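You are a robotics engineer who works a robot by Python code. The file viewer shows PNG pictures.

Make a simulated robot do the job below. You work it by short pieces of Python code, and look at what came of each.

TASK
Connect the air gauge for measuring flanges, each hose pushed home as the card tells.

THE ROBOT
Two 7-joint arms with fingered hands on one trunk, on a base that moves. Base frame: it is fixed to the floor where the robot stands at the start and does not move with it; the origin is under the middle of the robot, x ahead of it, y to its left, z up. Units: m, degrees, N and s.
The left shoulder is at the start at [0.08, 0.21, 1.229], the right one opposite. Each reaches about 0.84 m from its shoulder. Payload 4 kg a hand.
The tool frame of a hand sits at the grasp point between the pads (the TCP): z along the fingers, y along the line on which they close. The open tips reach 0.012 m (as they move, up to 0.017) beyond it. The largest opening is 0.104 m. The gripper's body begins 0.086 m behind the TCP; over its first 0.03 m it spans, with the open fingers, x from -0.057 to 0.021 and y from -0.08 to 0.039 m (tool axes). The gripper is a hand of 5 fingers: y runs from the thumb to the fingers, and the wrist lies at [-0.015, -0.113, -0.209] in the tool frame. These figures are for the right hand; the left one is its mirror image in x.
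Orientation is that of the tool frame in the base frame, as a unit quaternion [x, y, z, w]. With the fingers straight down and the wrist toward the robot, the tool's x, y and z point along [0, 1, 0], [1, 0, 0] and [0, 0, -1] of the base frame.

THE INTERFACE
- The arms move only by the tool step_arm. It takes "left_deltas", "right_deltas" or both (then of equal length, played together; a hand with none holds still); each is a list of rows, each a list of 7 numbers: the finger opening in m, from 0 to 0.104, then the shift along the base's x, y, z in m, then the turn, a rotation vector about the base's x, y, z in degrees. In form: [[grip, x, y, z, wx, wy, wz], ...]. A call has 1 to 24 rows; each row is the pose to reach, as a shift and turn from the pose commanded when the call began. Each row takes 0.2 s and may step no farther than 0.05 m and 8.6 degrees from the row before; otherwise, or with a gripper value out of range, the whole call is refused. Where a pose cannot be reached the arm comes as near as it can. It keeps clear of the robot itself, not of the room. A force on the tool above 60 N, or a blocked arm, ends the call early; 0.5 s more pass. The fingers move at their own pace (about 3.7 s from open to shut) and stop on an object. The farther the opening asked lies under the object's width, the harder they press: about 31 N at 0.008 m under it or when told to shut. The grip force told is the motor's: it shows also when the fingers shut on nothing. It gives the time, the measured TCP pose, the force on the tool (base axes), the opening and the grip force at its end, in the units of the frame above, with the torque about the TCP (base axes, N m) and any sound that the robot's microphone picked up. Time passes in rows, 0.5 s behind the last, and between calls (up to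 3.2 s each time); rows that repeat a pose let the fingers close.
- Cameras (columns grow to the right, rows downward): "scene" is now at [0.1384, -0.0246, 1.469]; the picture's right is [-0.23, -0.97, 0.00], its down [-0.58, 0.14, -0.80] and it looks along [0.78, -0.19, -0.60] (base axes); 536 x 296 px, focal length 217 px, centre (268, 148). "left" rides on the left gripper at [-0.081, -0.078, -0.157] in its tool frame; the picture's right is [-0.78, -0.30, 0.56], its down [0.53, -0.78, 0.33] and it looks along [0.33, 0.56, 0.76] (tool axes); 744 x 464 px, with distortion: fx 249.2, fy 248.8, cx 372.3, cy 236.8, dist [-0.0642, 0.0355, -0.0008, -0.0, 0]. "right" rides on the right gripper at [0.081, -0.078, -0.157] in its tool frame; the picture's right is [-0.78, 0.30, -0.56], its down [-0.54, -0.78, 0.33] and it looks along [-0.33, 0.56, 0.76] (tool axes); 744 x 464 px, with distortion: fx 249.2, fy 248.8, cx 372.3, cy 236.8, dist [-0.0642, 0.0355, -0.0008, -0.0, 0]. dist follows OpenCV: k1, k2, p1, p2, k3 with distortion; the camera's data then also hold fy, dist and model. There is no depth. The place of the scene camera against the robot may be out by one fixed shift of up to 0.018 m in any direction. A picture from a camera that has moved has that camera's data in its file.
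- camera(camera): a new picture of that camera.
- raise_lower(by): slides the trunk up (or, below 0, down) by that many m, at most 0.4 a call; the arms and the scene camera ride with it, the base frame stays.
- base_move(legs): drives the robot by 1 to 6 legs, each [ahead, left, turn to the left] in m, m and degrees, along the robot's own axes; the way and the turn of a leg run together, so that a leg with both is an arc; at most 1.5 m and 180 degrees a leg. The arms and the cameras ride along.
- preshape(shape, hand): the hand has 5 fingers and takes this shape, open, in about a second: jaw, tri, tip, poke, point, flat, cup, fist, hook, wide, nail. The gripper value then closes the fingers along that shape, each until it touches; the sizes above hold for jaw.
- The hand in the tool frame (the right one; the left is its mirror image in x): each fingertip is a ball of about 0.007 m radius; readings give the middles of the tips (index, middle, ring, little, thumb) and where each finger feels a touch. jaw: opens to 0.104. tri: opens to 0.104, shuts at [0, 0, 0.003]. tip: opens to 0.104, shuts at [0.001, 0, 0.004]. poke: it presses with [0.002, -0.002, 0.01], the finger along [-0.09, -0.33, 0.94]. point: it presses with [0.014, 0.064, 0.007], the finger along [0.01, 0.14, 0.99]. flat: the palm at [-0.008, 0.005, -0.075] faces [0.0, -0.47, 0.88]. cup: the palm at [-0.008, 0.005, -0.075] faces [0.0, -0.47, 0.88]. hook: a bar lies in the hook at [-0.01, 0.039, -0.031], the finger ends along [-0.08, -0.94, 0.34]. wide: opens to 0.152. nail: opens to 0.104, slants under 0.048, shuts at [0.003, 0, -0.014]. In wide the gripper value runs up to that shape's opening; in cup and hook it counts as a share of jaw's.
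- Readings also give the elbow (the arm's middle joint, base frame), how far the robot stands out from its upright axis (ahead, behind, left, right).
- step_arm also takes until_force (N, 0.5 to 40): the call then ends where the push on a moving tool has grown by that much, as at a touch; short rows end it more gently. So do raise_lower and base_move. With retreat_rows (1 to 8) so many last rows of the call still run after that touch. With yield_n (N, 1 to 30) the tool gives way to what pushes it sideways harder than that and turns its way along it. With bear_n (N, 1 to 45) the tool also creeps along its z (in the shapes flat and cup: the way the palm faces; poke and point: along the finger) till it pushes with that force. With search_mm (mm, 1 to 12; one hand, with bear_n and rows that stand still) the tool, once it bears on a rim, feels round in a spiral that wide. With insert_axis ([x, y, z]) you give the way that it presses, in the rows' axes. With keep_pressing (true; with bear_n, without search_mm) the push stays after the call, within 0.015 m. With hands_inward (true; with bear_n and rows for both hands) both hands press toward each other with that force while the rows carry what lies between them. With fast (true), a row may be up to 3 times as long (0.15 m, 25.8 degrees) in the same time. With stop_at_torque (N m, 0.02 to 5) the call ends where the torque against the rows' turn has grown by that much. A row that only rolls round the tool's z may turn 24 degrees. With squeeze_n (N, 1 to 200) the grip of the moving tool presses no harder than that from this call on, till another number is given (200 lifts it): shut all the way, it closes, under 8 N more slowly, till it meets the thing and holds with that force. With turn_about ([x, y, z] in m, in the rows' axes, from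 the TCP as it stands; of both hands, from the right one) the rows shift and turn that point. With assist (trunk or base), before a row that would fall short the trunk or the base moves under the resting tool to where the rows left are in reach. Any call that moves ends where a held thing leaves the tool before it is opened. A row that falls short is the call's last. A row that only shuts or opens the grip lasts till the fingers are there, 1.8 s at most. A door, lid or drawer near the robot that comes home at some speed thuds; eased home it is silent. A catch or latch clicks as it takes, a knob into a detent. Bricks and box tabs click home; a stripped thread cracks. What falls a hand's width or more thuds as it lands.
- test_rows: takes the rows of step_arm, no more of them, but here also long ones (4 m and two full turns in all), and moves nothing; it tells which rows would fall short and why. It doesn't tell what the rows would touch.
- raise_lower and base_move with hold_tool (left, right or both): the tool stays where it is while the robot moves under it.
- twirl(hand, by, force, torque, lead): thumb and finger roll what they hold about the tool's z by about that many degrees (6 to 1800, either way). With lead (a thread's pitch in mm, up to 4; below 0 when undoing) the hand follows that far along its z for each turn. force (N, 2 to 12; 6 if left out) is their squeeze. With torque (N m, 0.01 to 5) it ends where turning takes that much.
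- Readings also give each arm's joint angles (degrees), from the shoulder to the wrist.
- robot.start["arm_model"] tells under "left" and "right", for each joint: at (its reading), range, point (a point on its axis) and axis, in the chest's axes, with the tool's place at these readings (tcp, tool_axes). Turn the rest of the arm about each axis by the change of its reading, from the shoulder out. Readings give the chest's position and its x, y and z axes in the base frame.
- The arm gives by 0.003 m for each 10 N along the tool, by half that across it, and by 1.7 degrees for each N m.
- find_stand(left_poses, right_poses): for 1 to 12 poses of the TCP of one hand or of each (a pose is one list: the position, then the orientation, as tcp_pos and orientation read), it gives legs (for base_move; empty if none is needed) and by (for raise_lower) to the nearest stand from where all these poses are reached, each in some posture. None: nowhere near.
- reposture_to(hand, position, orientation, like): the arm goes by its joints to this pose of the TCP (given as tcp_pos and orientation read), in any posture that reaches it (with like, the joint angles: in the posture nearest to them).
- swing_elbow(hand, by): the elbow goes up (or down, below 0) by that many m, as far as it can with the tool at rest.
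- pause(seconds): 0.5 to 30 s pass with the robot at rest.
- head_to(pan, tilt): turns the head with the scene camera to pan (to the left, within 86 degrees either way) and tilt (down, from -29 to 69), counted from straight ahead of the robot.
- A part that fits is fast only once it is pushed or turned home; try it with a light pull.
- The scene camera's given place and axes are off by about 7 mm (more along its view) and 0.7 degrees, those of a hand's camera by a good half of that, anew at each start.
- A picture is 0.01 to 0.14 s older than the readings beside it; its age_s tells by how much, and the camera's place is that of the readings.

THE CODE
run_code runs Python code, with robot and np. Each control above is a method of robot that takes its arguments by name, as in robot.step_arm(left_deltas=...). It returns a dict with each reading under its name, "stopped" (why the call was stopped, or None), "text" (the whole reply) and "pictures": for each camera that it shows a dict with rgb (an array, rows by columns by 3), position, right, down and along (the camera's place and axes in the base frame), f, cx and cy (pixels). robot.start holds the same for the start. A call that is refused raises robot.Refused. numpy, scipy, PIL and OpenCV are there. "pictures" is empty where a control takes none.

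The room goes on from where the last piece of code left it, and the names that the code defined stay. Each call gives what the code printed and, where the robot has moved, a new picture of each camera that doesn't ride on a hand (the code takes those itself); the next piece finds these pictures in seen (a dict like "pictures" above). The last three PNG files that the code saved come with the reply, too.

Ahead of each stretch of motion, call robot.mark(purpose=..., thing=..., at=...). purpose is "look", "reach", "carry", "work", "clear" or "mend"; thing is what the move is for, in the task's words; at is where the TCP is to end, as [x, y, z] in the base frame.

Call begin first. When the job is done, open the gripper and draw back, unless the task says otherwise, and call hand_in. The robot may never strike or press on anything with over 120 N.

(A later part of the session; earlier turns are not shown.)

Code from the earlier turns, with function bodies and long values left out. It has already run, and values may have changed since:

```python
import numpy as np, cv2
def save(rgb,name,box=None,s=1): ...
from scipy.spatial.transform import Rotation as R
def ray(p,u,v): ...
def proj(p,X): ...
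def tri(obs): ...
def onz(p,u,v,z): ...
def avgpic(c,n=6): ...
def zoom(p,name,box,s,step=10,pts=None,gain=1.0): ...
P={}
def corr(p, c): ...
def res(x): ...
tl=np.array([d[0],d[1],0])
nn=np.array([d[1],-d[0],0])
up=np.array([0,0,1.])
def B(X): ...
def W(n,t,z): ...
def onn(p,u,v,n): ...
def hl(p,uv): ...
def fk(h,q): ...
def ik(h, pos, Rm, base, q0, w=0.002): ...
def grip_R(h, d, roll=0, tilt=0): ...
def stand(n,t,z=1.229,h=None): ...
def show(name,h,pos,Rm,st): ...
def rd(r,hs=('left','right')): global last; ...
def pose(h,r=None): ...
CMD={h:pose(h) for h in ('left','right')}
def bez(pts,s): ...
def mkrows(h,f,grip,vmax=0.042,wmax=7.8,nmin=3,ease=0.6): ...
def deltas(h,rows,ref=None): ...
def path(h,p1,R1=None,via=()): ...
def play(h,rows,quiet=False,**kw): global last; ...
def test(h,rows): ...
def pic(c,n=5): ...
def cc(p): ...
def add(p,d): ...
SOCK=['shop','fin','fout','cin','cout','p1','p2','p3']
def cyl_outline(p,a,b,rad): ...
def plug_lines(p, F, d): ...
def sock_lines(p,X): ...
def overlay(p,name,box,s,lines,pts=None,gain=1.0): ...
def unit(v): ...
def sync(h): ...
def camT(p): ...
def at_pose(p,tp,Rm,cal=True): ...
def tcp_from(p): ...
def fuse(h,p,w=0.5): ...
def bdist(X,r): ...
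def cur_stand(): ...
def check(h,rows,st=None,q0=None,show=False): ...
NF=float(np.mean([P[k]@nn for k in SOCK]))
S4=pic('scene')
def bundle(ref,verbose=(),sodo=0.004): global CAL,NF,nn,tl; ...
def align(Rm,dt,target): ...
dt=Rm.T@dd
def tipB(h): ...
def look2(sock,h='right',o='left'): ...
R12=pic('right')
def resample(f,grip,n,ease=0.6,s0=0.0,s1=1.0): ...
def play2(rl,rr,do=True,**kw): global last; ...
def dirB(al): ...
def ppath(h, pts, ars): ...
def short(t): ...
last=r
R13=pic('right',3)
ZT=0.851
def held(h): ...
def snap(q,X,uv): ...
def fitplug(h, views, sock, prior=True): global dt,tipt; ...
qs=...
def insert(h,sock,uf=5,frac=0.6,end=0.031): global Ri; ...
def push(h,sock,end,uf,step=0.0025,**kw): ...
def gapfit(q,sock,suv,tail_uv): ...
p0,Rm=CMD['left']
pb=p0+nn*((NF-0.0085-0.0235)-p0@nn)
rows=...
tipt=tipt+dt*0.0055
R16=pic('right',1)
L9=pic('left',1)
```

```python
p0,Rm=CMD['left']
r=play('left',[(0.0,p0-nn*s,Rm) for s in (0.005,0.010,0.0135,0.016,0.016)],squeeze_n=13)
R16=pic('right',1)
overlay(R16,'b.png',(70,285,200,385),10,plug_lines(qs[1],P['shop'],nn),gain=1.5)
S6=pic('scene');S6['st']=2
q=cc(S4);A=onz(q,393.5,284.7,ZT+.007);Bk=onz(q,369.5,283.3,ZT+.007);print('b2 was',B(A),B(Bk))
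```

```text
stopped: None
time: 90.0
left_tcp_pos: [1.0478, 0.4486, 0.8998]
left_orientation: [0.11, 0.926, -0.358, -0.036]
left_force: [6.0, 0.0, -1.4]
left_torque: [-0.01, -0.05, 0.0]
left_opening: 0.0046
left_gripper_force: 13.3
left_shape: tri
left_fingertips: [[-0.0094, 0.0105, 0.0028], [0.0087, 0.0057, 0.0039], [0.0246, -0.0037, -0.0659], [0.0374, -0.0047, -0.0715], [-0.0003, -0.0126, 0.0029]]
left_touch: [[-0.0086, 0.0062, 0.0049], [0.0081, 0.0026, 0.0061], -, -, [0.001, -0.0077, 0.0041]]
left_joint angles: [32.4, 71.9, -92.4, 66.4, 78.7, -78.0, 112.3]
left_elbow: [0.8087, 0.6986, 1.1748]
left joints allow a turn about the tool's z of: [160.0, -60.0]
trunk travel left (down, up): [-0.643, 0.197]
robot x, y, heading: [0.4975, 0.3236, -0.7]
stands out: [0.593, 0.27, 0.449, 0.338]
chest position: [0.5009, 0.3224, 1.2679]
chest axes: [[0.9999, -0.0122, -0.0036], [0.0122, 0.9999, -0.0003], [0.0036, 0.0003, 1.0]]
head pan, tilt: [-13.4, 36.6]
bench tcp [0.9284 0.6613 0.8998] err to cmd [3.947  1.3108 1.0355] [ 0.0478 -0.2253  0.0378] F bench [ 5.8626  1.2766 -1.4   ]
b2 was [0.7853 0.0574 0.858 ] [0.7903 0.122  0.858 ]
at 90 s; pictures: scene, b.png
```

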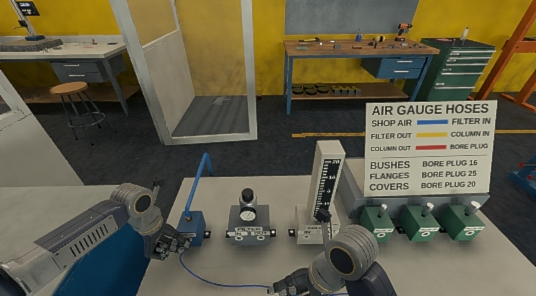

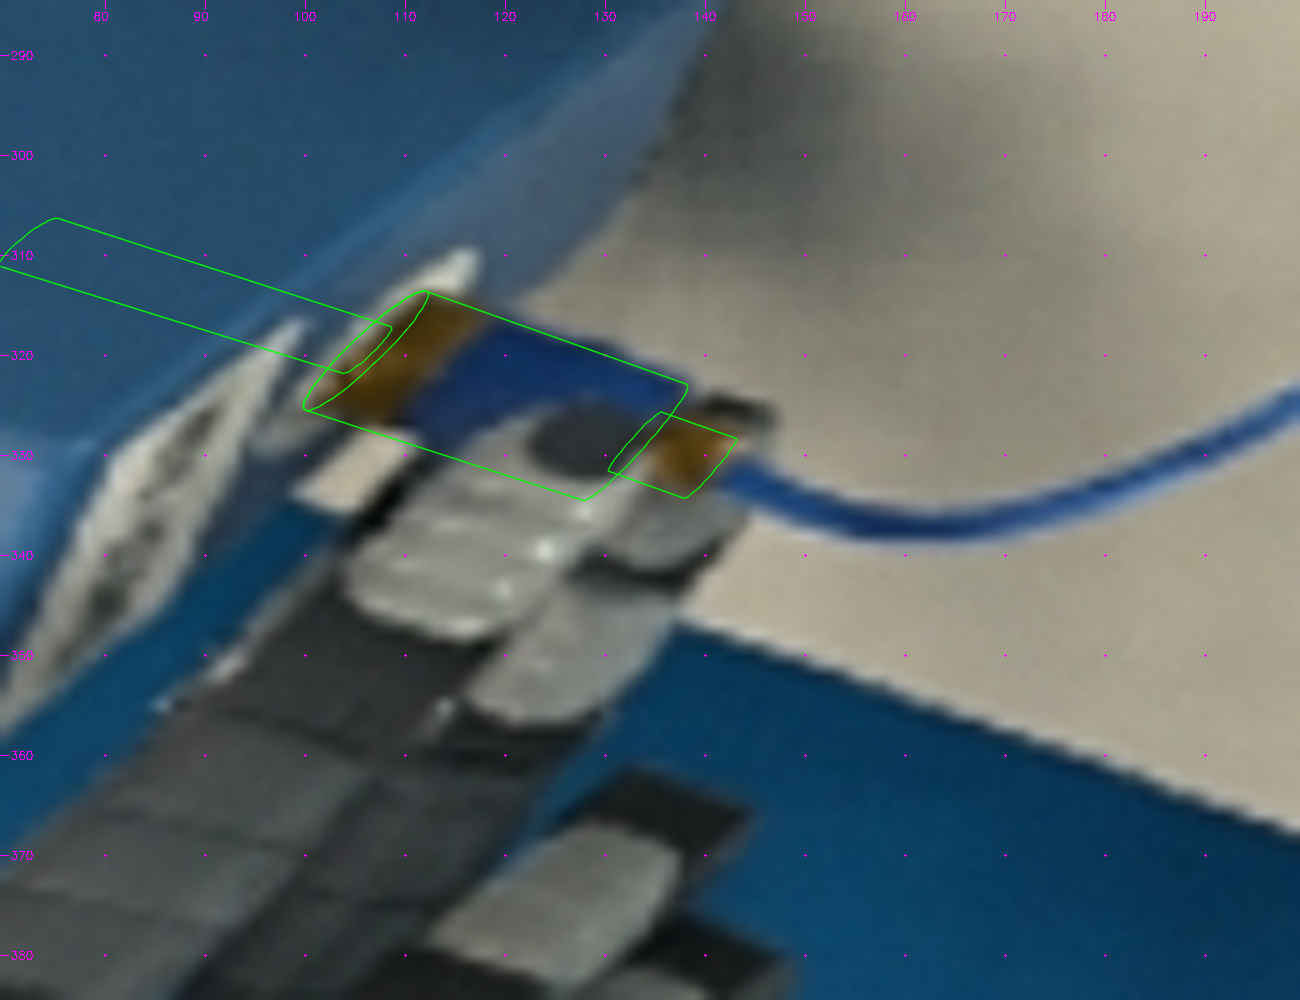

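```python
def insp(s,ro,ti=0,gx=0.012):
    Rm=grip_R('left',nn,ro,ti);return P[s]-gx*nn-Rm@[0,0,0.0045],Rm
def pk(k):
    d=P[k+'tip']-P[k+'back'];d[2]=0;d=unit(d);X=P[k+'back']+d*0.018;X[2]=0.862;return X,grip_R('left',d,2)
tasks={'b2':(W(0.79,0.11,0.862),grip_R('left',dirB(-94),2)),'fin':insp('fin',52),'y1':pk('y1'),'foutpre':insp('fout',12,0,0.105),'fout':insp('fout',12,0,0.028),'y2':pk('y2'),'cin':insp('cin',50),
       'r1':pk('r1'),'coutpre':insp('cout',8,0,0.105),'cout':insp('cout',8,0,0.028),'r2':pk('r2'),'p3':insp('p3',65)}
q0=np.array([30,60,-80,80,45,-90,110.])
def evalst(n,t,hd,z,show=False):
    st=stand(n,t,z,hd);bad=[]
    for k,(p,Rm) in tasks.items():
        q_,ep,er,pts=ik('left',p,Rm,st,q0)
        if show:print(k,q_.round(0),round(ep,3),round(er,1),B(pts[3]).round(2))
        if ep>0.0005 or er>0.3 or q_[3]<20:bad.append(k+'!')
        elif q_[6]>155 or q_[2]<-135 or q_[3]>135:bad.append(k)
    return bad
for n in (0.36,0.40):
  for t in (0.05,0.12):
    for hd in (-15,-30):
      print(n,t,hd,evalst(n,t,hd,1.268))
fs=robot.find_stand(left_poses=[[*map(float,p),*map(float,R.from_matrix(Rm).as_quat())] for p,Rm in tasks.values()]);print(fs['text'])
```

```text
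0.36 0.05 -15 ['fin!', 'y2', 'p3!']
0.36 0.05 -30 ['fin!', 'y1', 'y2!']
0.36 0.12 -15 ['y2', 'p3!']
0.36 0.12 -30 ['y1', 'y2', 'coutpre', 'p3!']
0.4 0.05 -15 ['y1', 'y2']
0.4 0.05 -30 ['y1!', 'y2!']
0.4 0.12 -15 ['y1', 'y2', 'coutpre', 'p3!']
0.4 0.12 -30 ['y1!', 'y2!', 'coutpre']
legs: [[0.075, -0.3, 0.0], [0.0, 0.0, -30.0]]
by: 0.0
at 90 s; pictures: scene
```

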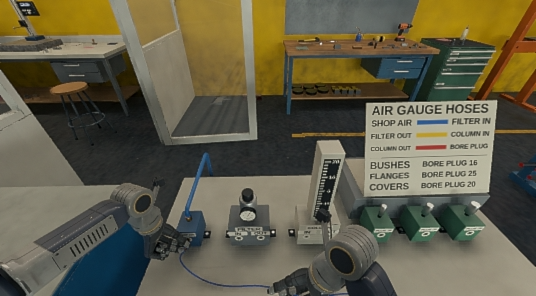

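```python
for n,t,hd in [(0.40,0.14,-0.7),(0.38,0.14,-0.7),(0.36,0.16,-12),(0.40,0.0,-0.7),(0.37,-0.02,-12)]:
    print('==',n,t,hd);print(evalst(n,t,hd,1.268,True))
```

```text
== 0.4 0.14 -0.7
b2 [  -1.   60. -104.   91.   24.  -77.   91.] 0.0 0.0 [0.69 0.43 1.12]
fin [ 28.  66. -60.  32.  68. -87.  76.] 0.0 0.0 [0.63 0.55 1.14]
y1 [  42.   67. -125.  113.   16.  -72.   98.] 0.0 0.0 [0.59 0.6  1.16]
foutpre [  34.   60.  -85.   83.   39. -105.  124.] 0.0 0.0 [0.6  0.56 1.12]
fout [ 21.  65. -81.  61.  42. -98. 117.] 0.0 0.0 [0.65 0.52 1.14]
y2 [  42.   67. -131.  119.   12.  -77.  106.] 0.0 0.0 [0.59 0.6  1.16]
cin [ 17.  59. -65.  55.  64. -86. 109.] 0.0 0.0 [0.65 0.5  1.11]
r1 [-34.  61. -92.  72.  30. -92. 112.] 0.0 0.0 [0.68 0.28 1.12]
coutpre [  -6.   61.  -79.   67.   44. -113.  146.] 0.0 0.0 [0.69 0.41 1.12]
cout [ -15.   68.  -77.   43.   46. -103.  134.] 0.0 0.0 [0.71 0.36 1.15]
r2 [-37.  60. -93.  75.  29. -95. 115.] 0.0 0.0 [0.68 0.27 1.12]
p3 [-53.  71. -53.   4.  74. -45. 127.] 0.054 10.9 [0.65 0.19 1.16]
['p3!']
== 0.38 0.14 -0.7
b2 [  -1.   61. -102.   88.   25.  -74.   89.] 0.0 0.0 [0.67 0.43 1.13]
fin [ 22.  69. -59.  20.  68. -85.  72.] 0.0 0.0 [0.63 0.53 1.15]
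y1 [  41.   67. -121.  110.   19.  -71.   95.] 0.0 0.0 [0.57 0.59 1.16]
foutpre [  30.   61.  -84.   78.   40. -103.  122.] 0.0 0.0 [0.6  0.55 1.12]
fout [ 17.  67. -80.  55.  43. -95. 115.] 0.0 0.0 [0.65 0.51 1.15]
y2 [  41.   67. -127.  116.   15.  -75.  102.] 0.0 0.0 [0.57 0.59 1.16]
cin [ 13.  62. -64.  48.  65. -84. 106.] 0.0 0.0 [0.64 0.48 1.12]
r1 [-33.  62. -92.  69.  30. -89. 109.] 0.0 0.0 [0.67 0.28 1.13]
coutpre [  -8.   63.  -78.   61.   44. -111.  143.] 0.0 0.0 [0.68 0.4  1.13]
cout [ -18.   70.  -77.   34.   46. -100.  130.] 0.0 0.0 [0.7  0.35 1.16]
r2 [-36.  60. -92.  72.  30. -93. 113.] 0.0 0.0 [0.66 0.27 1.12]
p3 [-52.  71. -53.   4.  74. -43. 126.] 0.064 12.6 [0.64 0.19 1.16]
['p3!']
== 0.36 0.16 -12
b2 [   8.   61. -104.   90.   24.  -77.   92.] 0.0 0.0 [0.7  0.43 1.13]
fin [ 40.  65. -60.  35.  67. -88.  78.] 0.0 0.0 [0.63 0.56 1.13]
y1 [  50.   68. -125.  113.   17.  -73.  102.] 0.0 0.0 [0.6  0.6  1.17]
foutpre [  44.   59.  -85.   84.   39. -106.  125.] 0.0 0.0 [0.61 0.56 1.11]
fout [ 31.  65. -80.  62.  42. -99. 118.] 0.0 0.0 [0.66 0.53 1.14]
y2 [  49.   68. -131.  119.   13.  -78.  109.] 0.0 0.0 [0.61 0.59 1.17]
cin [ 27.  58. -65.  56.  62. -86. 111.] 0.0 0.0 [0.65 0.5  1.1 ]
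r1 [-24.  61. -92.  70.  30. -91. 112.] 0.0 0.0 [0.68 0.28 1.12]
coutpre [   4.   62.  -79.   66.   45. -113.  147.] 0.0 0.0 [0.7  0.41 1.12]
cout [  -5.   68.  -77.   42.   46. -103.  135.] 0.0 0.0 [0.71 0.37 1.15]
r2 [-28.  60. -92.  73.  30. -94. 115.] 0.0 0.0 [0.68 0.27 1.12]
p3 [-43.  71. -53.   4.  74. -44. 128.] 0.057 11.4 [0.65 0.19 1.16]
['p3!']
== 0.4 0.0 -0.7
b2 [  30.   65. -118.  106.   21.  -66.   85.] 0.0 0.0 [0.63 0.42 1.15]
fin [ 28.  75. -57.   4.  68. -81.  53.] 0.017 5.6 [0.65 0.42 1.18]
y1 [  67.   77. -129.  110.   21.  -47.   82.] 0.0 0.0 [0.47 0.51 1.22]
foutpre [ 49.  64. -86.  76.  40. -94. 106.] 0.0 0.0 [0.55 0.46 1.13]
fout [ 33.  68. -81.  54.  42. -88. 101.] 0.0 0.0 [0.62 0.43 1.15]
y2 [  71.   79. -135.  117.   13.  -49.   89.] 0.0 0.0 [0.46 0.52 1.23]
cin [ 28.  62. -64.  46.  65. -87.  90.] 0.0 0.0 [0.63 0.4  1.12]
r1 [  -1.   56. -106.   99.   21.  -93.  109.] 0.0 0.0 [0.68 0.28 1.11]
coutpre [  20.   59.  -84.   81.   38. -111.  134.] 0.0 0.0 [0.64 0.37 1.11]
cout [   9.   66.  -81.   59.   41. -102.  126.] 0.0 0.0 [0.68 0.33 1.14]
r2 [  -5.   54. -108.  102.   19.  -98.  113.] 0.0 0.0 [0.68 0.27 1.1 ]
p3 [-41.  71. -50.   4.  76. -60. 112.] 0.002 0.7 [0.68 0.09 1.16]
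['fin!', 'p3!']
== 0.37 -0.02 -12
b2 [  47.   70. -123.  110.   20.  -62.   87.] 0.0 0.0 [0.63 0.41 1.17]
fin [ 42.  75. -57.   4.  68. -80.  51.] 0.02 6.9 [0.65 0.4  1.18]
y1 [  82.   82. -132.  110.   20.  -41.   83.] 0.0 0.0 [0.47 0.49 1.24]
foutpre [ 65.  64. -87.  77.  39. -92. 102.] 0.0 0.0 [0.54 0.44 1.14]
fout [ 49.  68. -81.  55.  42. -87.  97.] 0.0 0.0 [0.61 0.41 1.15]
y2 [  86.   83. -137.  116.   12.  -42.   89.] 0.0 0.0 [0.45 0.49 1.25]
cin [ 43.  62. -63.  46.  65. -89.  87.] 0.0 0.0 [0.62 0.38 1.12]
r1 [  17.   57. -112.  105.   20.  -93.  112.] 0.0 0.0 [0.69 0.28 1.11]
coutpre [  38.   58.  -86.   85.   37. -111.  131.] 0.0 0.0 [0.63 0.36 1.11]
cout [  27.   64.  -82.   64.   40. -103.  124.] 0.0 0.0 [0.68 0.33 1.14]
r2 [  13.   55. -114.  108.   18.  -98.  116.] 0.0 0.0 [0.69 0.27 1.1 ]
p3 [-19.  64. -55.  25.  72. -64. 121.] 0.0 0.0 [0.7  0.12 1.13]
['fin!', 'y2']
at 90 s; pictures: none, as the robot has not moved
```

```python
b0=B([*last['robot x, y, heading'][:2],0]);shift=W(0.405-b0[0],0.15-b0[1],0);print(B(shift))
def chain(h,segs,grip,**kw):
    # segs: functions that build a path from the end of the one before
    keep=CMD[h];rows=[]
    for sg_ in segs:
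        f,k=sg_();rows+=mkrows(h,f,grip,**{**kw,**k});CMD[h]=(rows[-1][1],rows[-1][2])
    CMD[h]=keep;return rows
p0,Rm=CMD['left'];pr=p0+nn*0.004
rel=[(0.022,pr,Rm),(0.022,pr,Rm),(0.022,pr-Rm[:,2]*0.006-nn*0.001,Rm),(0.022,pr-Rm[:,2]*0.018-nn*0.006,Rm)]
keep=CMD['left'];CMD['left']=rel[-1][1:]
pl=rel[-1][1]
fl=ppath('left',[pl-Rm[:,2]*0.03-nn*0.04+up*0.05,W(0.81,0.6,0.97),W(0.79,0.115,0.92)-shift],[(0,42,0),(0,42,0),(-50,20,0),(-94,2,0)])
rl=rel+resample(fl,0.022,20,ease=0.3);CMD['left']=keep
for al,ro,ti in [(0,58,0),(0,70,0),(10,70,10),(0,65,15)]:
    fr=path('right',W(0.775,-0.17,0.97)-shift,grip_R('right',dirB(al),ro,ti))
    rr=resample(fr,0.03,24,s0=0.1,s1=0.85)
    print(al,ro,ti,short(robot.test_rows(left_deltas=deltas('left',rl),right_deltas=deltas('right',rr))));check('right',rr[::3]+rr[-1:])
    q=at_pose(R12,rr[-1][1]+shift,rr[-1][2]);print(B(q['position']),proj(q,[P['fin'],P['fin']-0.1*nn,P['cin'],P['cout']]).round(0).tolist())
check('left',rl)
print(max(np.linalg.norm(a[1]-b[1]) for a,b in zip(rl[:-1],rl[1:])),max(np.degrees(R.from_matrix(a[2]@b[2].T).magnitude()) for a,b in zip(rl[:-1],rl[1:])))
```

```text
[-0.0123 -0.272   0.    ]
0 58 0 every row is in reach
{'cam': (np.float64(0.07), 'tower', 2), 'wrist': (np.float64(0.158), 'tower', 2), 'w6': (np.float64(0.143), 'tower', 2), 'fore': (np.float64(0.163), 'bench', 0), 'elbow': (np.float64(0.061), 'bench', 0), 'palm': (np.float64(0.166), 'tower', 3), 'knuckle': (np.float64(0.114), 'bench', 0)} q [ 105.   48.  -72.   99.   71. -113.   89.] 0.006
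[ 0.8601 -0.2628  1.1207] [[33.0, 460.0], [112.0, 464.0], [75.0, 392.0], [89.0, 367.0]]
0 70 0 every row is in reach
{'cam': (np.float64(0.07), 'tower', 2), 'wrist': (np.float64(0.158), 'tower', 2), 'w6': (np.float64(0.144), 'tower', 2), 'fore': (np.float64(0.163), 'bench', 0), 'elbow': (np.float64(0.061), 'bench', 0), 'palm': (np.float64(0.166), 'bench', 8), 'knuckle': (np.float64(0.109), 'bench', 8)} q [ 105.   47.  -70.   90.   79. -113.   83.] 0.007
[ 0.8601 -0.2921  1.0981] [[127.0, 363.0], [175.0, 378.0], [139.0, 327.0], [144.0, 311.0]]
10 70 10 every row is in reach
{'cam': (np.float64(0.071), 'tower', 2), 'wrist': (np.float64(0.159), 'tower', 2), 'w6': (np.float64(0.144), 'tower', 0), 'fore': (np.float64(0.163), 'bench', 1), 'elbow': (np.float64(0.061), 'bench', 0), 'palm': (np.float64(0.164), 'bench', 7), 'knuckle': (np.float64(0.109), 'bench', 6)} q [ 105.   45.  -68.   90.   78. -113.   79.] 0.01
[ 0.8537 -0.292   1.1024] [[132.0, 356.0], [176.0, 374.0], [145.0, 320.0], [151.0, 305.0]]
0 65 15 right hand would fall short: row 18, 19, 20, 21, 22, 23, 24 (row 18: the arm would meet the robot's body; short by 0.012 m and 1.0 degrees; another posture of the arm reaches the last pose; with assist the robot looks for a place from which the rows are in reach)
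{'cam': (np.float64(0.072), 'tower', 0), 'wrist': (np.float64(0.16), 'tower', 0), 'w6': (np.float64(0.144), 'tower', 0), 'fore': (np.float64(0.163), 'bench', 1), 'elbow': (np.float64(0.061), 'bench', 0), 'palm': (np.float64(0.169), 'tower', 0), 'knuckle': (np.float64(0.114), 'bench', 1)} q [ 105.   36.  -60.   98.   65. -113.   89.] 0.03
[ 0.8162 -0.2956  1.1153] [[188.0, 414.0], [229.0, 428.0], [193.0, 374.0], [195.0, 357.0]]
{'cam': (np.float64(0.069), 'pipe', 1), 'wrist': (np.float64(0.064), 'pipe', 1), 'w6': (np.float64(0.107), 'pipe', 1), 'fore': (np.float64(0.122), 'cab', 0), 'elbow': (np.float64(0.108), 'cab', 1), 'palm': (np.float64(0.047), 'pipe', 1), 'knuckle': (np.float64(0.025), 'shop', 1)} q [  -6.   80. -111.   98.   41.  -76.  103.] 0.0
0.02636544924084512 7.52225748948061
at 90 s; pictures: scene
```

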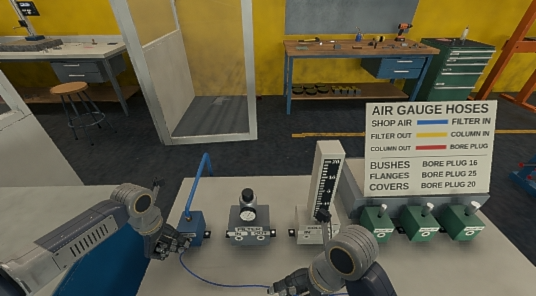

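```python
fr=path('right',W(0.765,-0.17,0.97)-shift,grip_R('right',dirB(10),72,0))
rr=resample(fr,0.03,24,s0=0.1,s1=0.85)
t=robot.test_rows(left_deltas=deltas('left',rl),right_deltas=deltas('right',rr));print(short(t))
assert 'every row' in t['text']
robot.mark(purpose='clear',thing='blue hose in SHOP AIR',at=[float(v) for v in rl[-1][1]])
r=play2(rl,rr,squeeze_n=12)
if not r['stopped']:
    hd=np.radians(cur_stand()[2]);ah=np.array([np.cos(hd),np.sin(hd),0]);lf=np.array([-np.sin(hd),np.cos(hd),0])
    robot.mark(purpose='reach',thing='blue hose, second end',at=[float(v) for v in W(0.79,0.115,0.862)])
    r=rd(robot.base_move(legs=[[float(shift@ah),float(shift@lf),0]]))
    sync('left');sync('right');ST=3
    def pics3(n=3):
        out=[pic(c,n) for c in ('left','right','scene')]
        for p in out:p['st']=ST
        return out
    L10,R17,S7=pics3();fuse('left',L10,1.0);fuse('right',R17,1.0)
    save(L10['rgb'],'a.png',None,1.8);save(R17['rgb'],'b.png',None,1.8);save(S7['rgb'],'c.png',None,2.5)
```

```text
every row is in reach
stopped: None
time: 96.3
left_tcp_pos: [0.8645, 0.2096, 0.916]
left_orientation: [0.799, 0.601, -0.008, -0.017]
left_force: [0.0, 0.8, 0.0]
left_torque: [-0.02, 0.0, 0.01]
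left_opening: 0.0236
left_gripper_force: 0.1
left_shape: tri
left_fingertips: [[-0.0092, 0.0182, 0.0042], [0.0095, 0.0192, 0.0046], [0.0256, -0.0065, -0.0565], [0.0368, -0.0087, -0.0618], [-0.0006, -0.0182, 0.0028]]
left_joint angles: [-5.7, 80.5, -111.3, 98.4, 40.7, -76.1, 103.2]
left_elbow: [0.8773, 0.5162, 1.2222]
right_tcp_pos: [0.7793, -0.0655, 0.9694]
right_orientation: [0.81, -0.017, 0.012, -0.585]
right_force: [-0.5, -0.3, 0.5]
right_torque: [0.0, -0.03, 0.02]
right_opening: 0.0299
right_gripper_force: 0.0
right_shape: tri
right_fingertips: [[0.0095, 0.022, 0.0041], [-0.0088, 0.0214, 0.0038], [-0.0247, -0.007, -0.0543], [-0.0374, -0.0076, -0.0622], [-0.0013, -0.0232, 0.0022]]
right_joint angles: [106.3, 77.6, -102.9, 88.1, 111.4, -86.8, 71.4]
right_elbow: [0.4698, -0.1634, 1.2082]
left joints allow a turn about the tool's z of: [60.0, -110.0]
right joints allow a turn about the tool's z of: [80.0, -40.0]
trunk travel left (down, up): [-0.643, 0.197]
robot x, y, heading: [0.4973, 0.3236, -0.7]
stands out: [0.441, 0.27, 0.278, 0.605]
chest position: [0.4975, 0.3192, 1.2675]
chest axes: [[0.9999, -0.012, -0.0018], [0.012, 0.9999, 0.0017], [0.0017, -0.0018, 1.0]]
head pan, tilt: [-13.4, 36.6]
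left [0.8001 0.3887 0.916 ] [-1.7372  2.1156 -4.    ]
right [0.7754 0.1018 0.9694] [-1.8698  0.1704 -0.6   ]
stopped: None
time: 98.8
left_tcp_pos: [0.7971, -0.0571, 0.917]
left_orientation: [0.8, 0.599, -0.008, -0.018]
left_force: [0.3, 0.5, -0.1]
left_torque: [0.03, -0.02, -0.01]
left_opening: 0.0236
left_gripper_force: 0.2
left_shape: tri
left_fingertips: [[-0.0092, 0.0182, 0.0042], [0.0095, 0.0192, 0.0046], [0.0256, -0.0065, -0.0565], [0.0368, -0.0087, -0.0618], [-0.0006, -0.0182, 0.0028]]
left_joint angles: [-5.6, 80.6, -111.3, 98.4, 40.6, -75.6, 102.8]
left_elbow: [0.8076, 0.2516, 1.2267]
right_tcp_pos: [0.7126, -0.3316, 0.97]
right_orientation: [0.808, -0.015, 0.011, -0.59]
right_force: [0.0, -0.3, 0.4]
right_torque: [0.02, -0.01, 0.03]
right_opening: 0.0299
right_gripper_force: 0.1
right_shape: tri
right_fingertips: [[0.0095, 0.022, 0.0041], [-0.0088, 0.0214, 0.0038], [-0.0247, -0.007, -0.0543], [-0.0374, -0.0076, -0.0622], [-0.0013, -0.0232, 0.0022]]
right_joint angles: [106.3, 77.5, -102.9, 87.9, 111.6, -87.0, 71.2]
right_elbow: [0.4015, -0.4281, 1.2051]
trunk travel left (down, up): [-0.643, 0.197]
robot x, y, heading: [0.4298, 0.0555, -0.4]
stands out: [0.441, 0.27, 0.277, 0.607]
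chest position: [0.4306, 0.0529, 1.2672]
chest axes: [[1.0, -0.0074, -0.0016], [0.0075, 1.0, 0.0027], [0.0016, -0.0027, 1.0]]
head pan, tilt: [-13.4, 36.6]
at 99 s; pictures: scene, a.png, b.png, c.png
```

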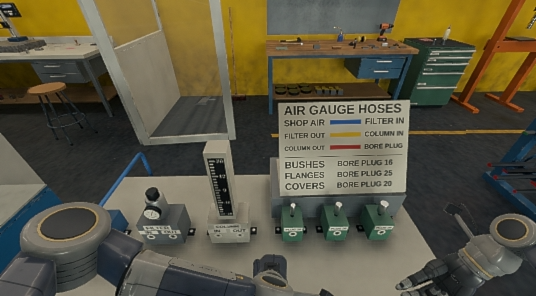

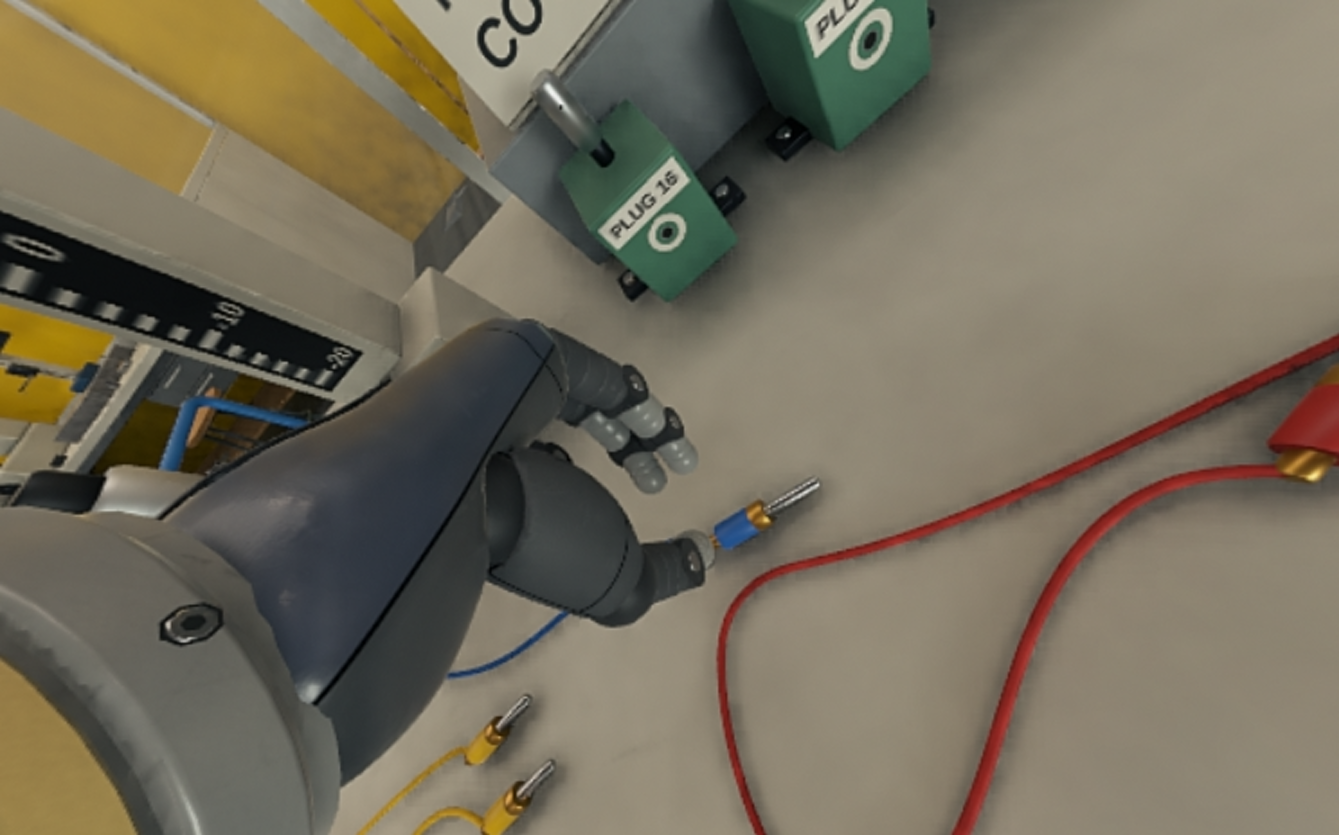

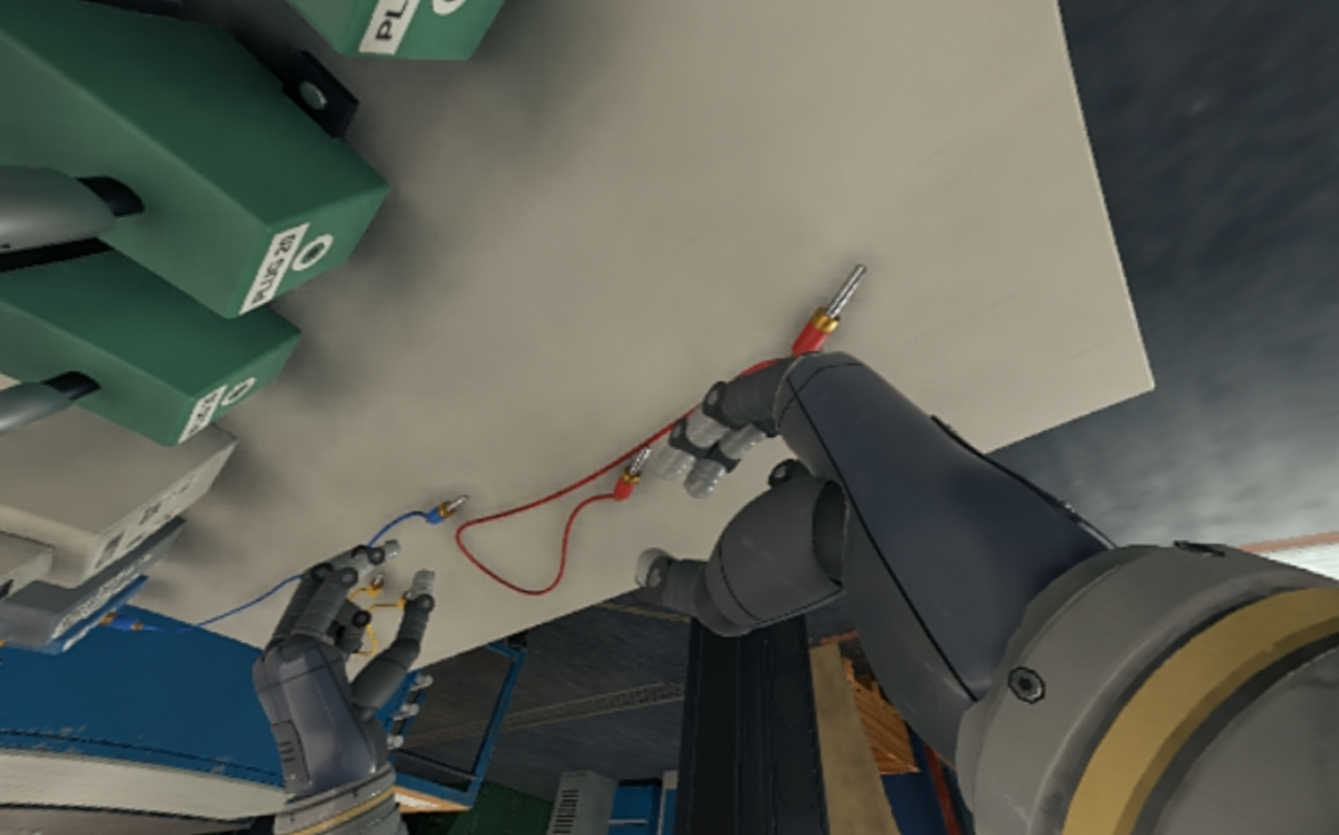

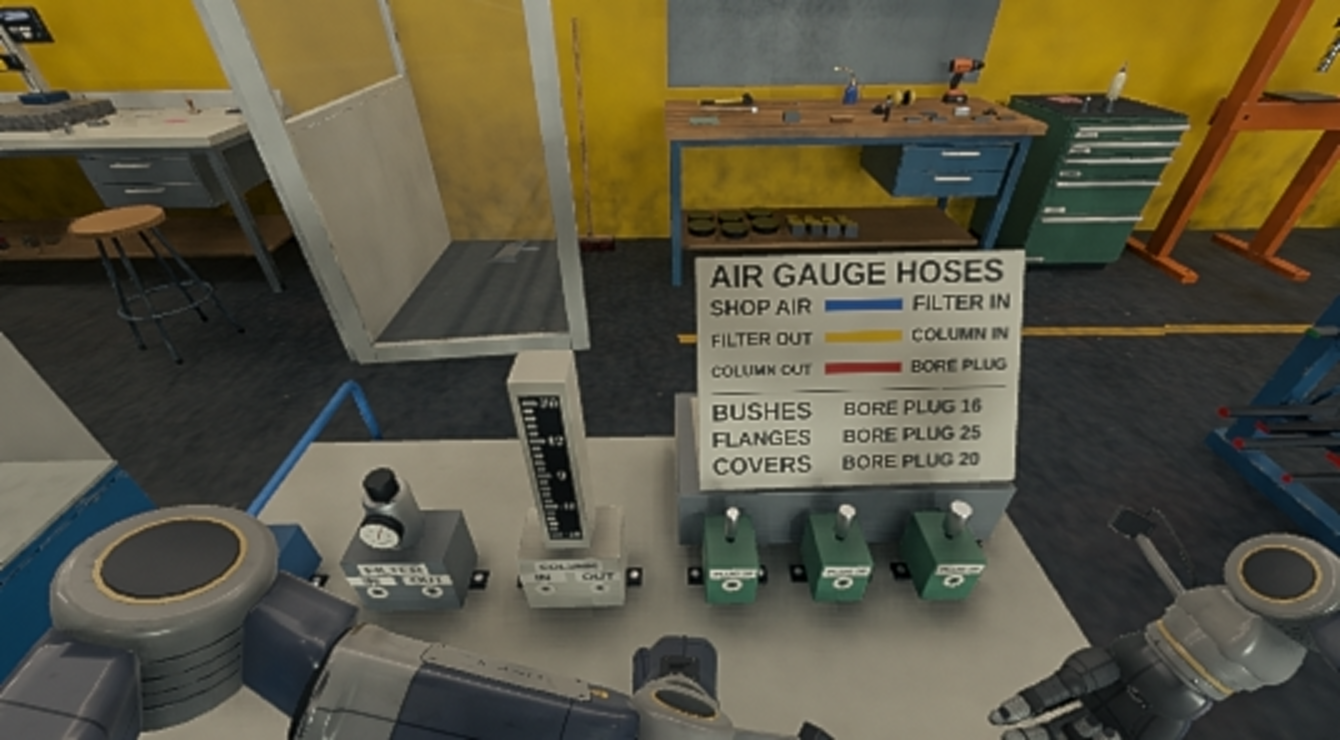

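```python
q=at_pose(L10,*CMD['left'])
overlay(L10,'a.png',(370,250,490,350),11,[])
overlay(L10,'b.png',(320,0,530,180),6,sock_lines(q,P['p1'])+sock_lines(q,P['p2']))
qr=at_pose(R17,*CMD['right'])
overlay(R17,'c.png',(0,110,290,380),4.2,sum([sock_lines(qr,P[k])[1:] for k in SOCK[:7]],[]),gain=1.3)
print('r1',B(onz(qr,480,147,ZT+.007)),B(onz(qr,443,197,ZT+.007)),'r2',B(onz(qr,360,249,ZT+.007)),B(onz(qr,343,276,ZT+.007)))
```

```text
r1 [ 0.7664 -0.2842  0.858 ] [ 0.7411 -0.2301  0.858 ] r2 [ 0.7376 -0.106   0.858 ] [ 0.7127 -0.0487  0.858 ]
at 99 s; pictures: a.png, b.png, c.png
```

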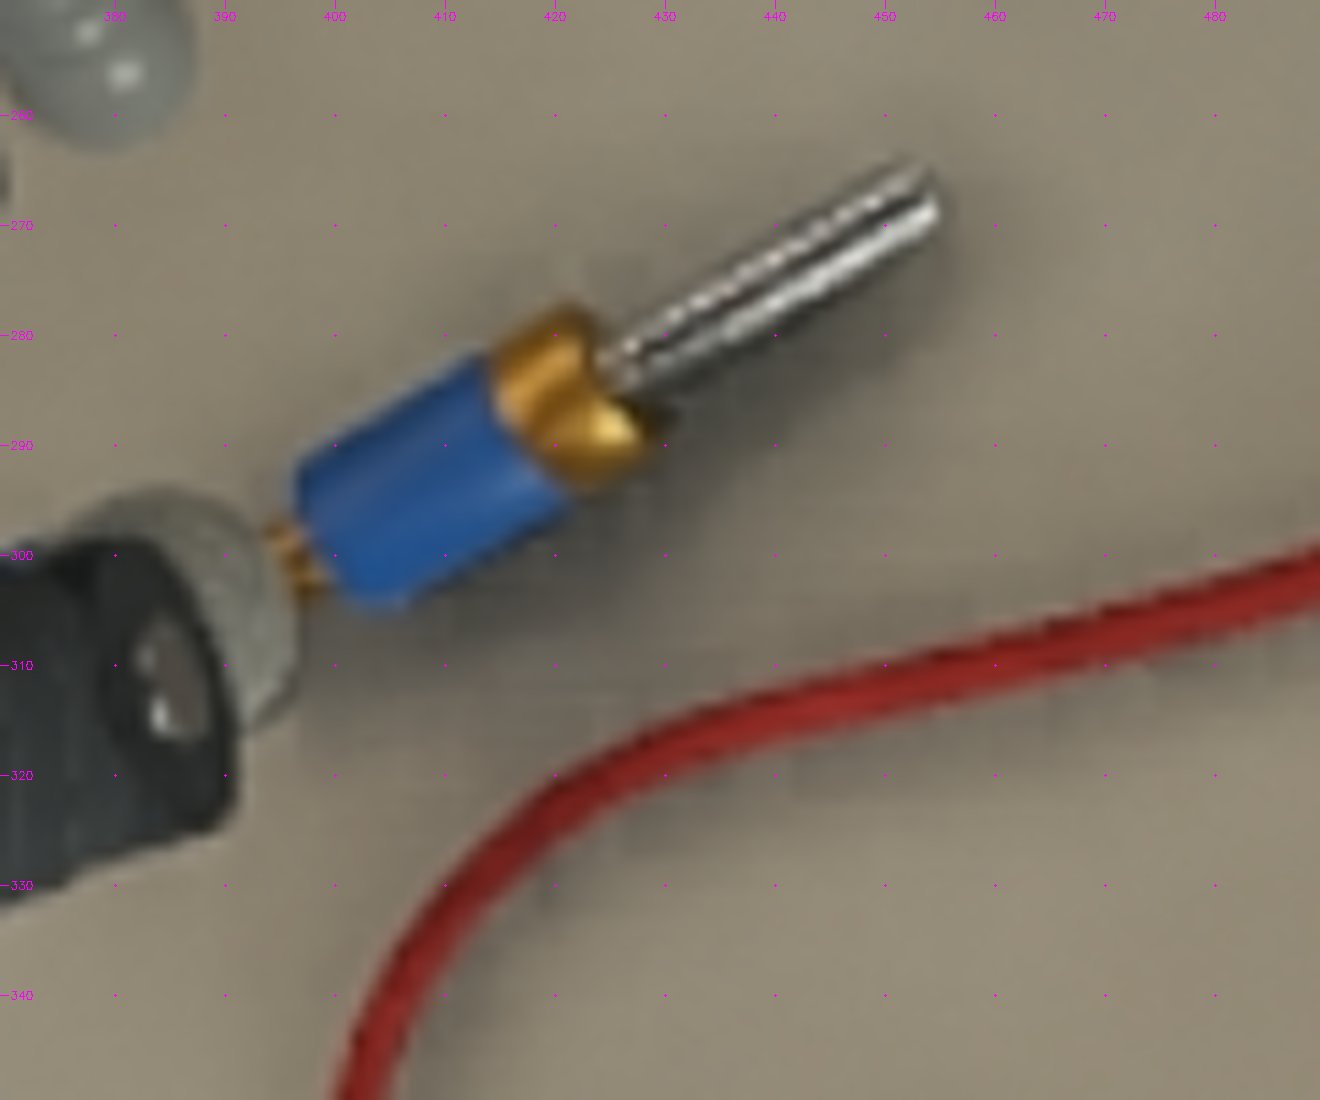

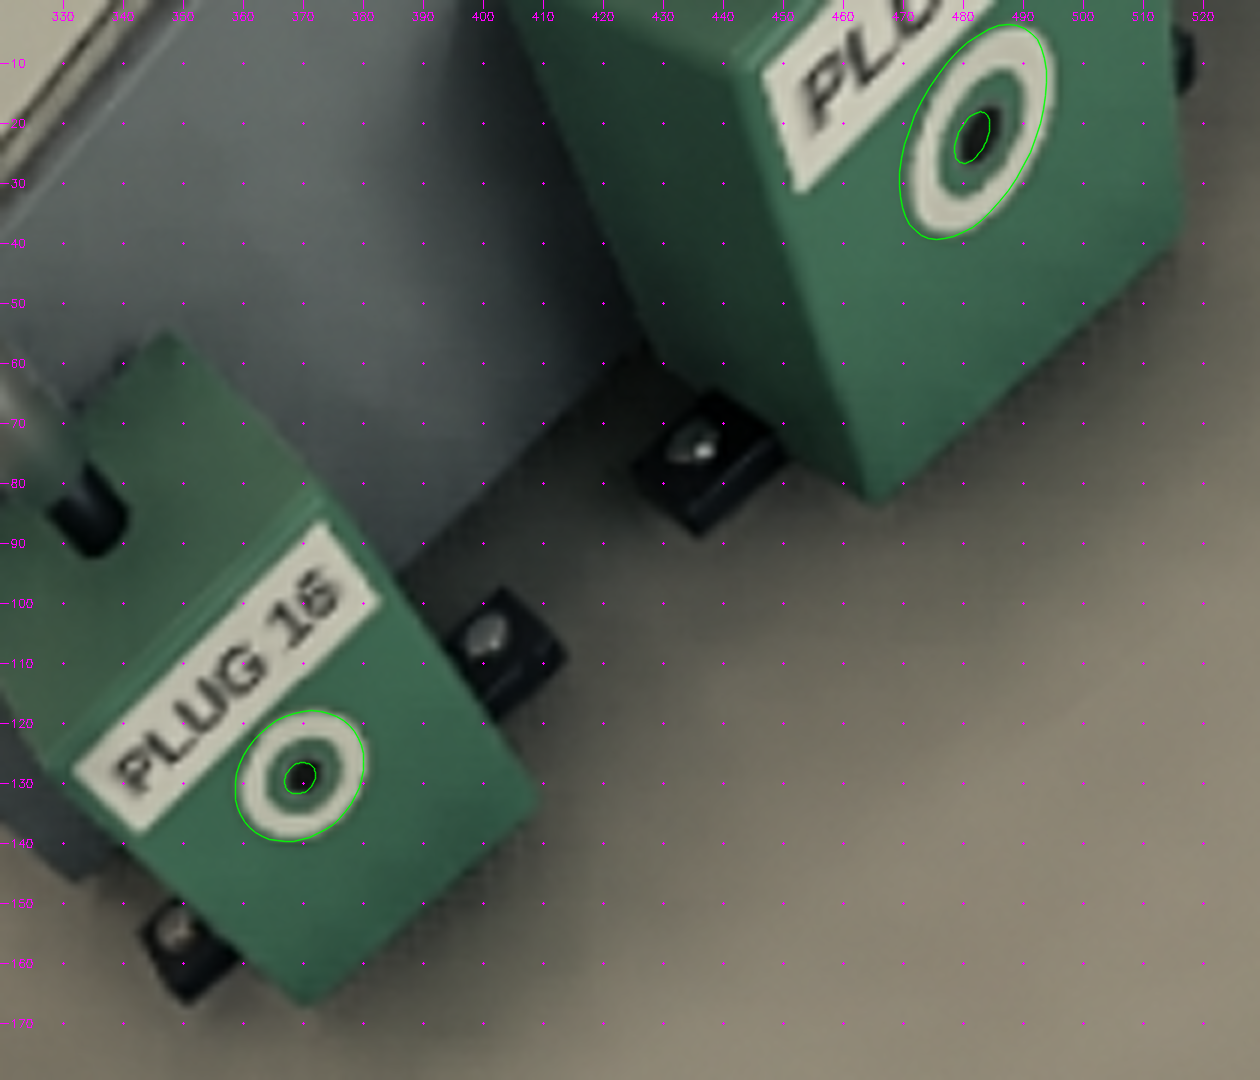

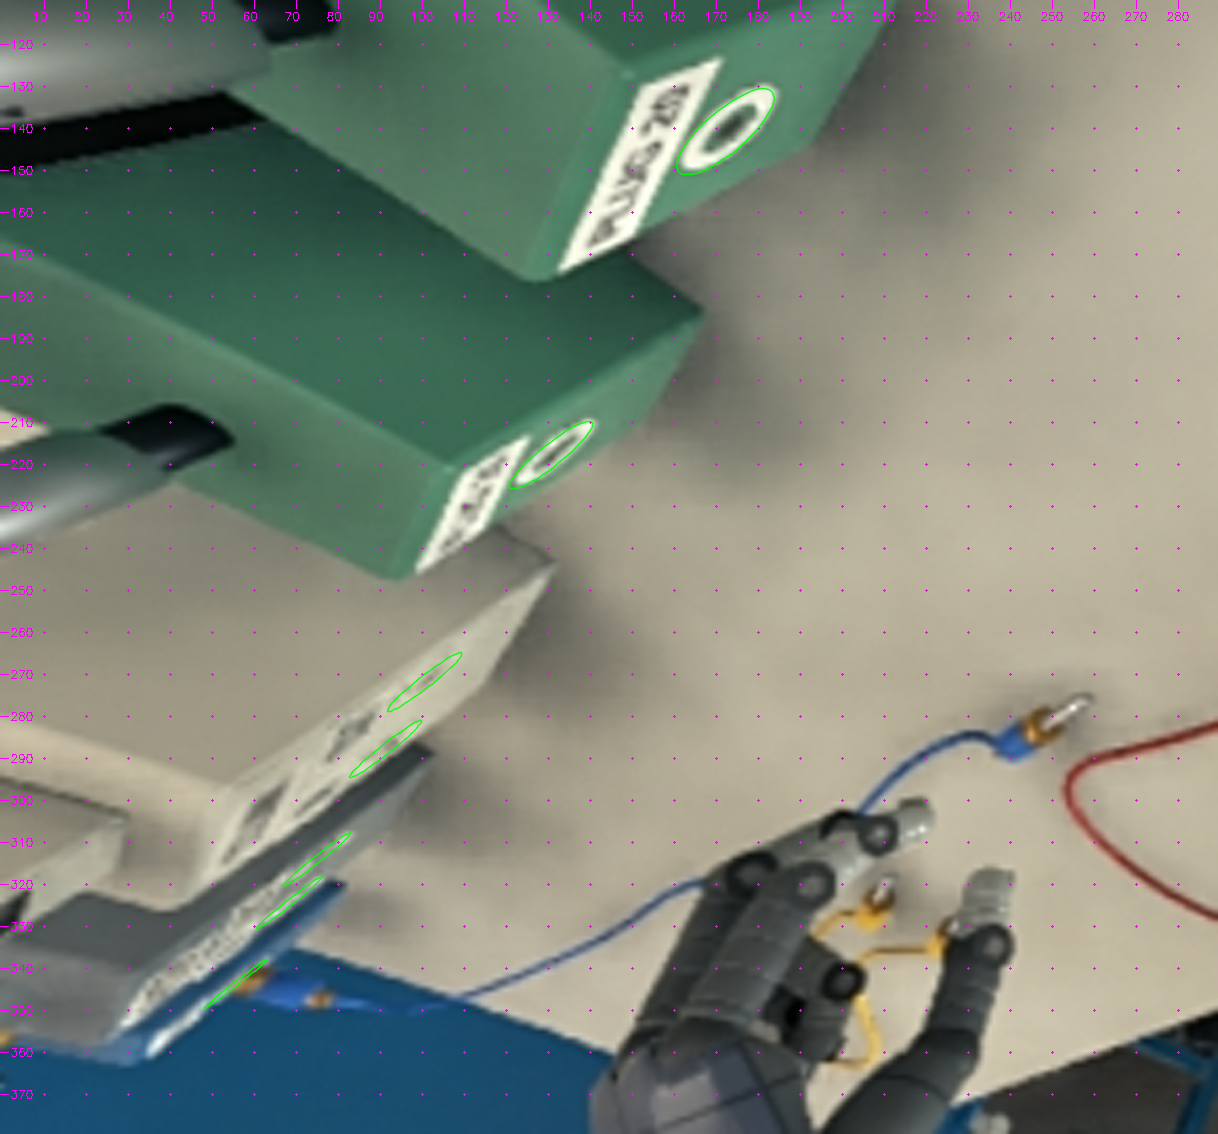

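```python
def fittable(q,pts):
    X=np.array([onz(q,*uv,ZT+.007) for uv in pts.values()]);s=np.array(list(pts))
    d=unit(((s-s.mean())[:,None]*(X-X.mean(0))).sum(0));F=X.mean(0)-d*s.mean()
    print('F',B(F),'alpha',np.degrees(np.arctan2(d@tl,d@nn)).round(1),'res',((X-F-np.outer(s,d))@d*1000).round(1));return F,d
F,d=fittable(q,{0.030:(455.3,266.2),0:(426,283.3),-0.027:(401.3,298.3)})
G=F-d*0.0172;Rg=grip_R('left',d,2)
tips=[G+Rg@[x,y,0] for x,y in ((-.009,.018),(.009,.018),(0,-.019),(0,-.026))]
overlay(L10,'a.png',(370,250,490,350),11,plug_lines(q,F,d),pts=proj(q,tips))
for uv in [(410,331),(420,322),(430,317),(440,314)]:print(Rg.T@(onz(q,*uv,ZT+.002)-G))
```

```text
F [0.7882 0.0969 0.858 ] alpha -92.6 res [-0.   0.2 -0.2]
[ 0.017  -0.0281  0.006 ]
[ 0.0048 -0.0253  0.0059]
[-0.0055 -0.0256  0.0059]
[-0.0147 -0.0273  0.006 ]
at 99 s; pictures: a.png
```

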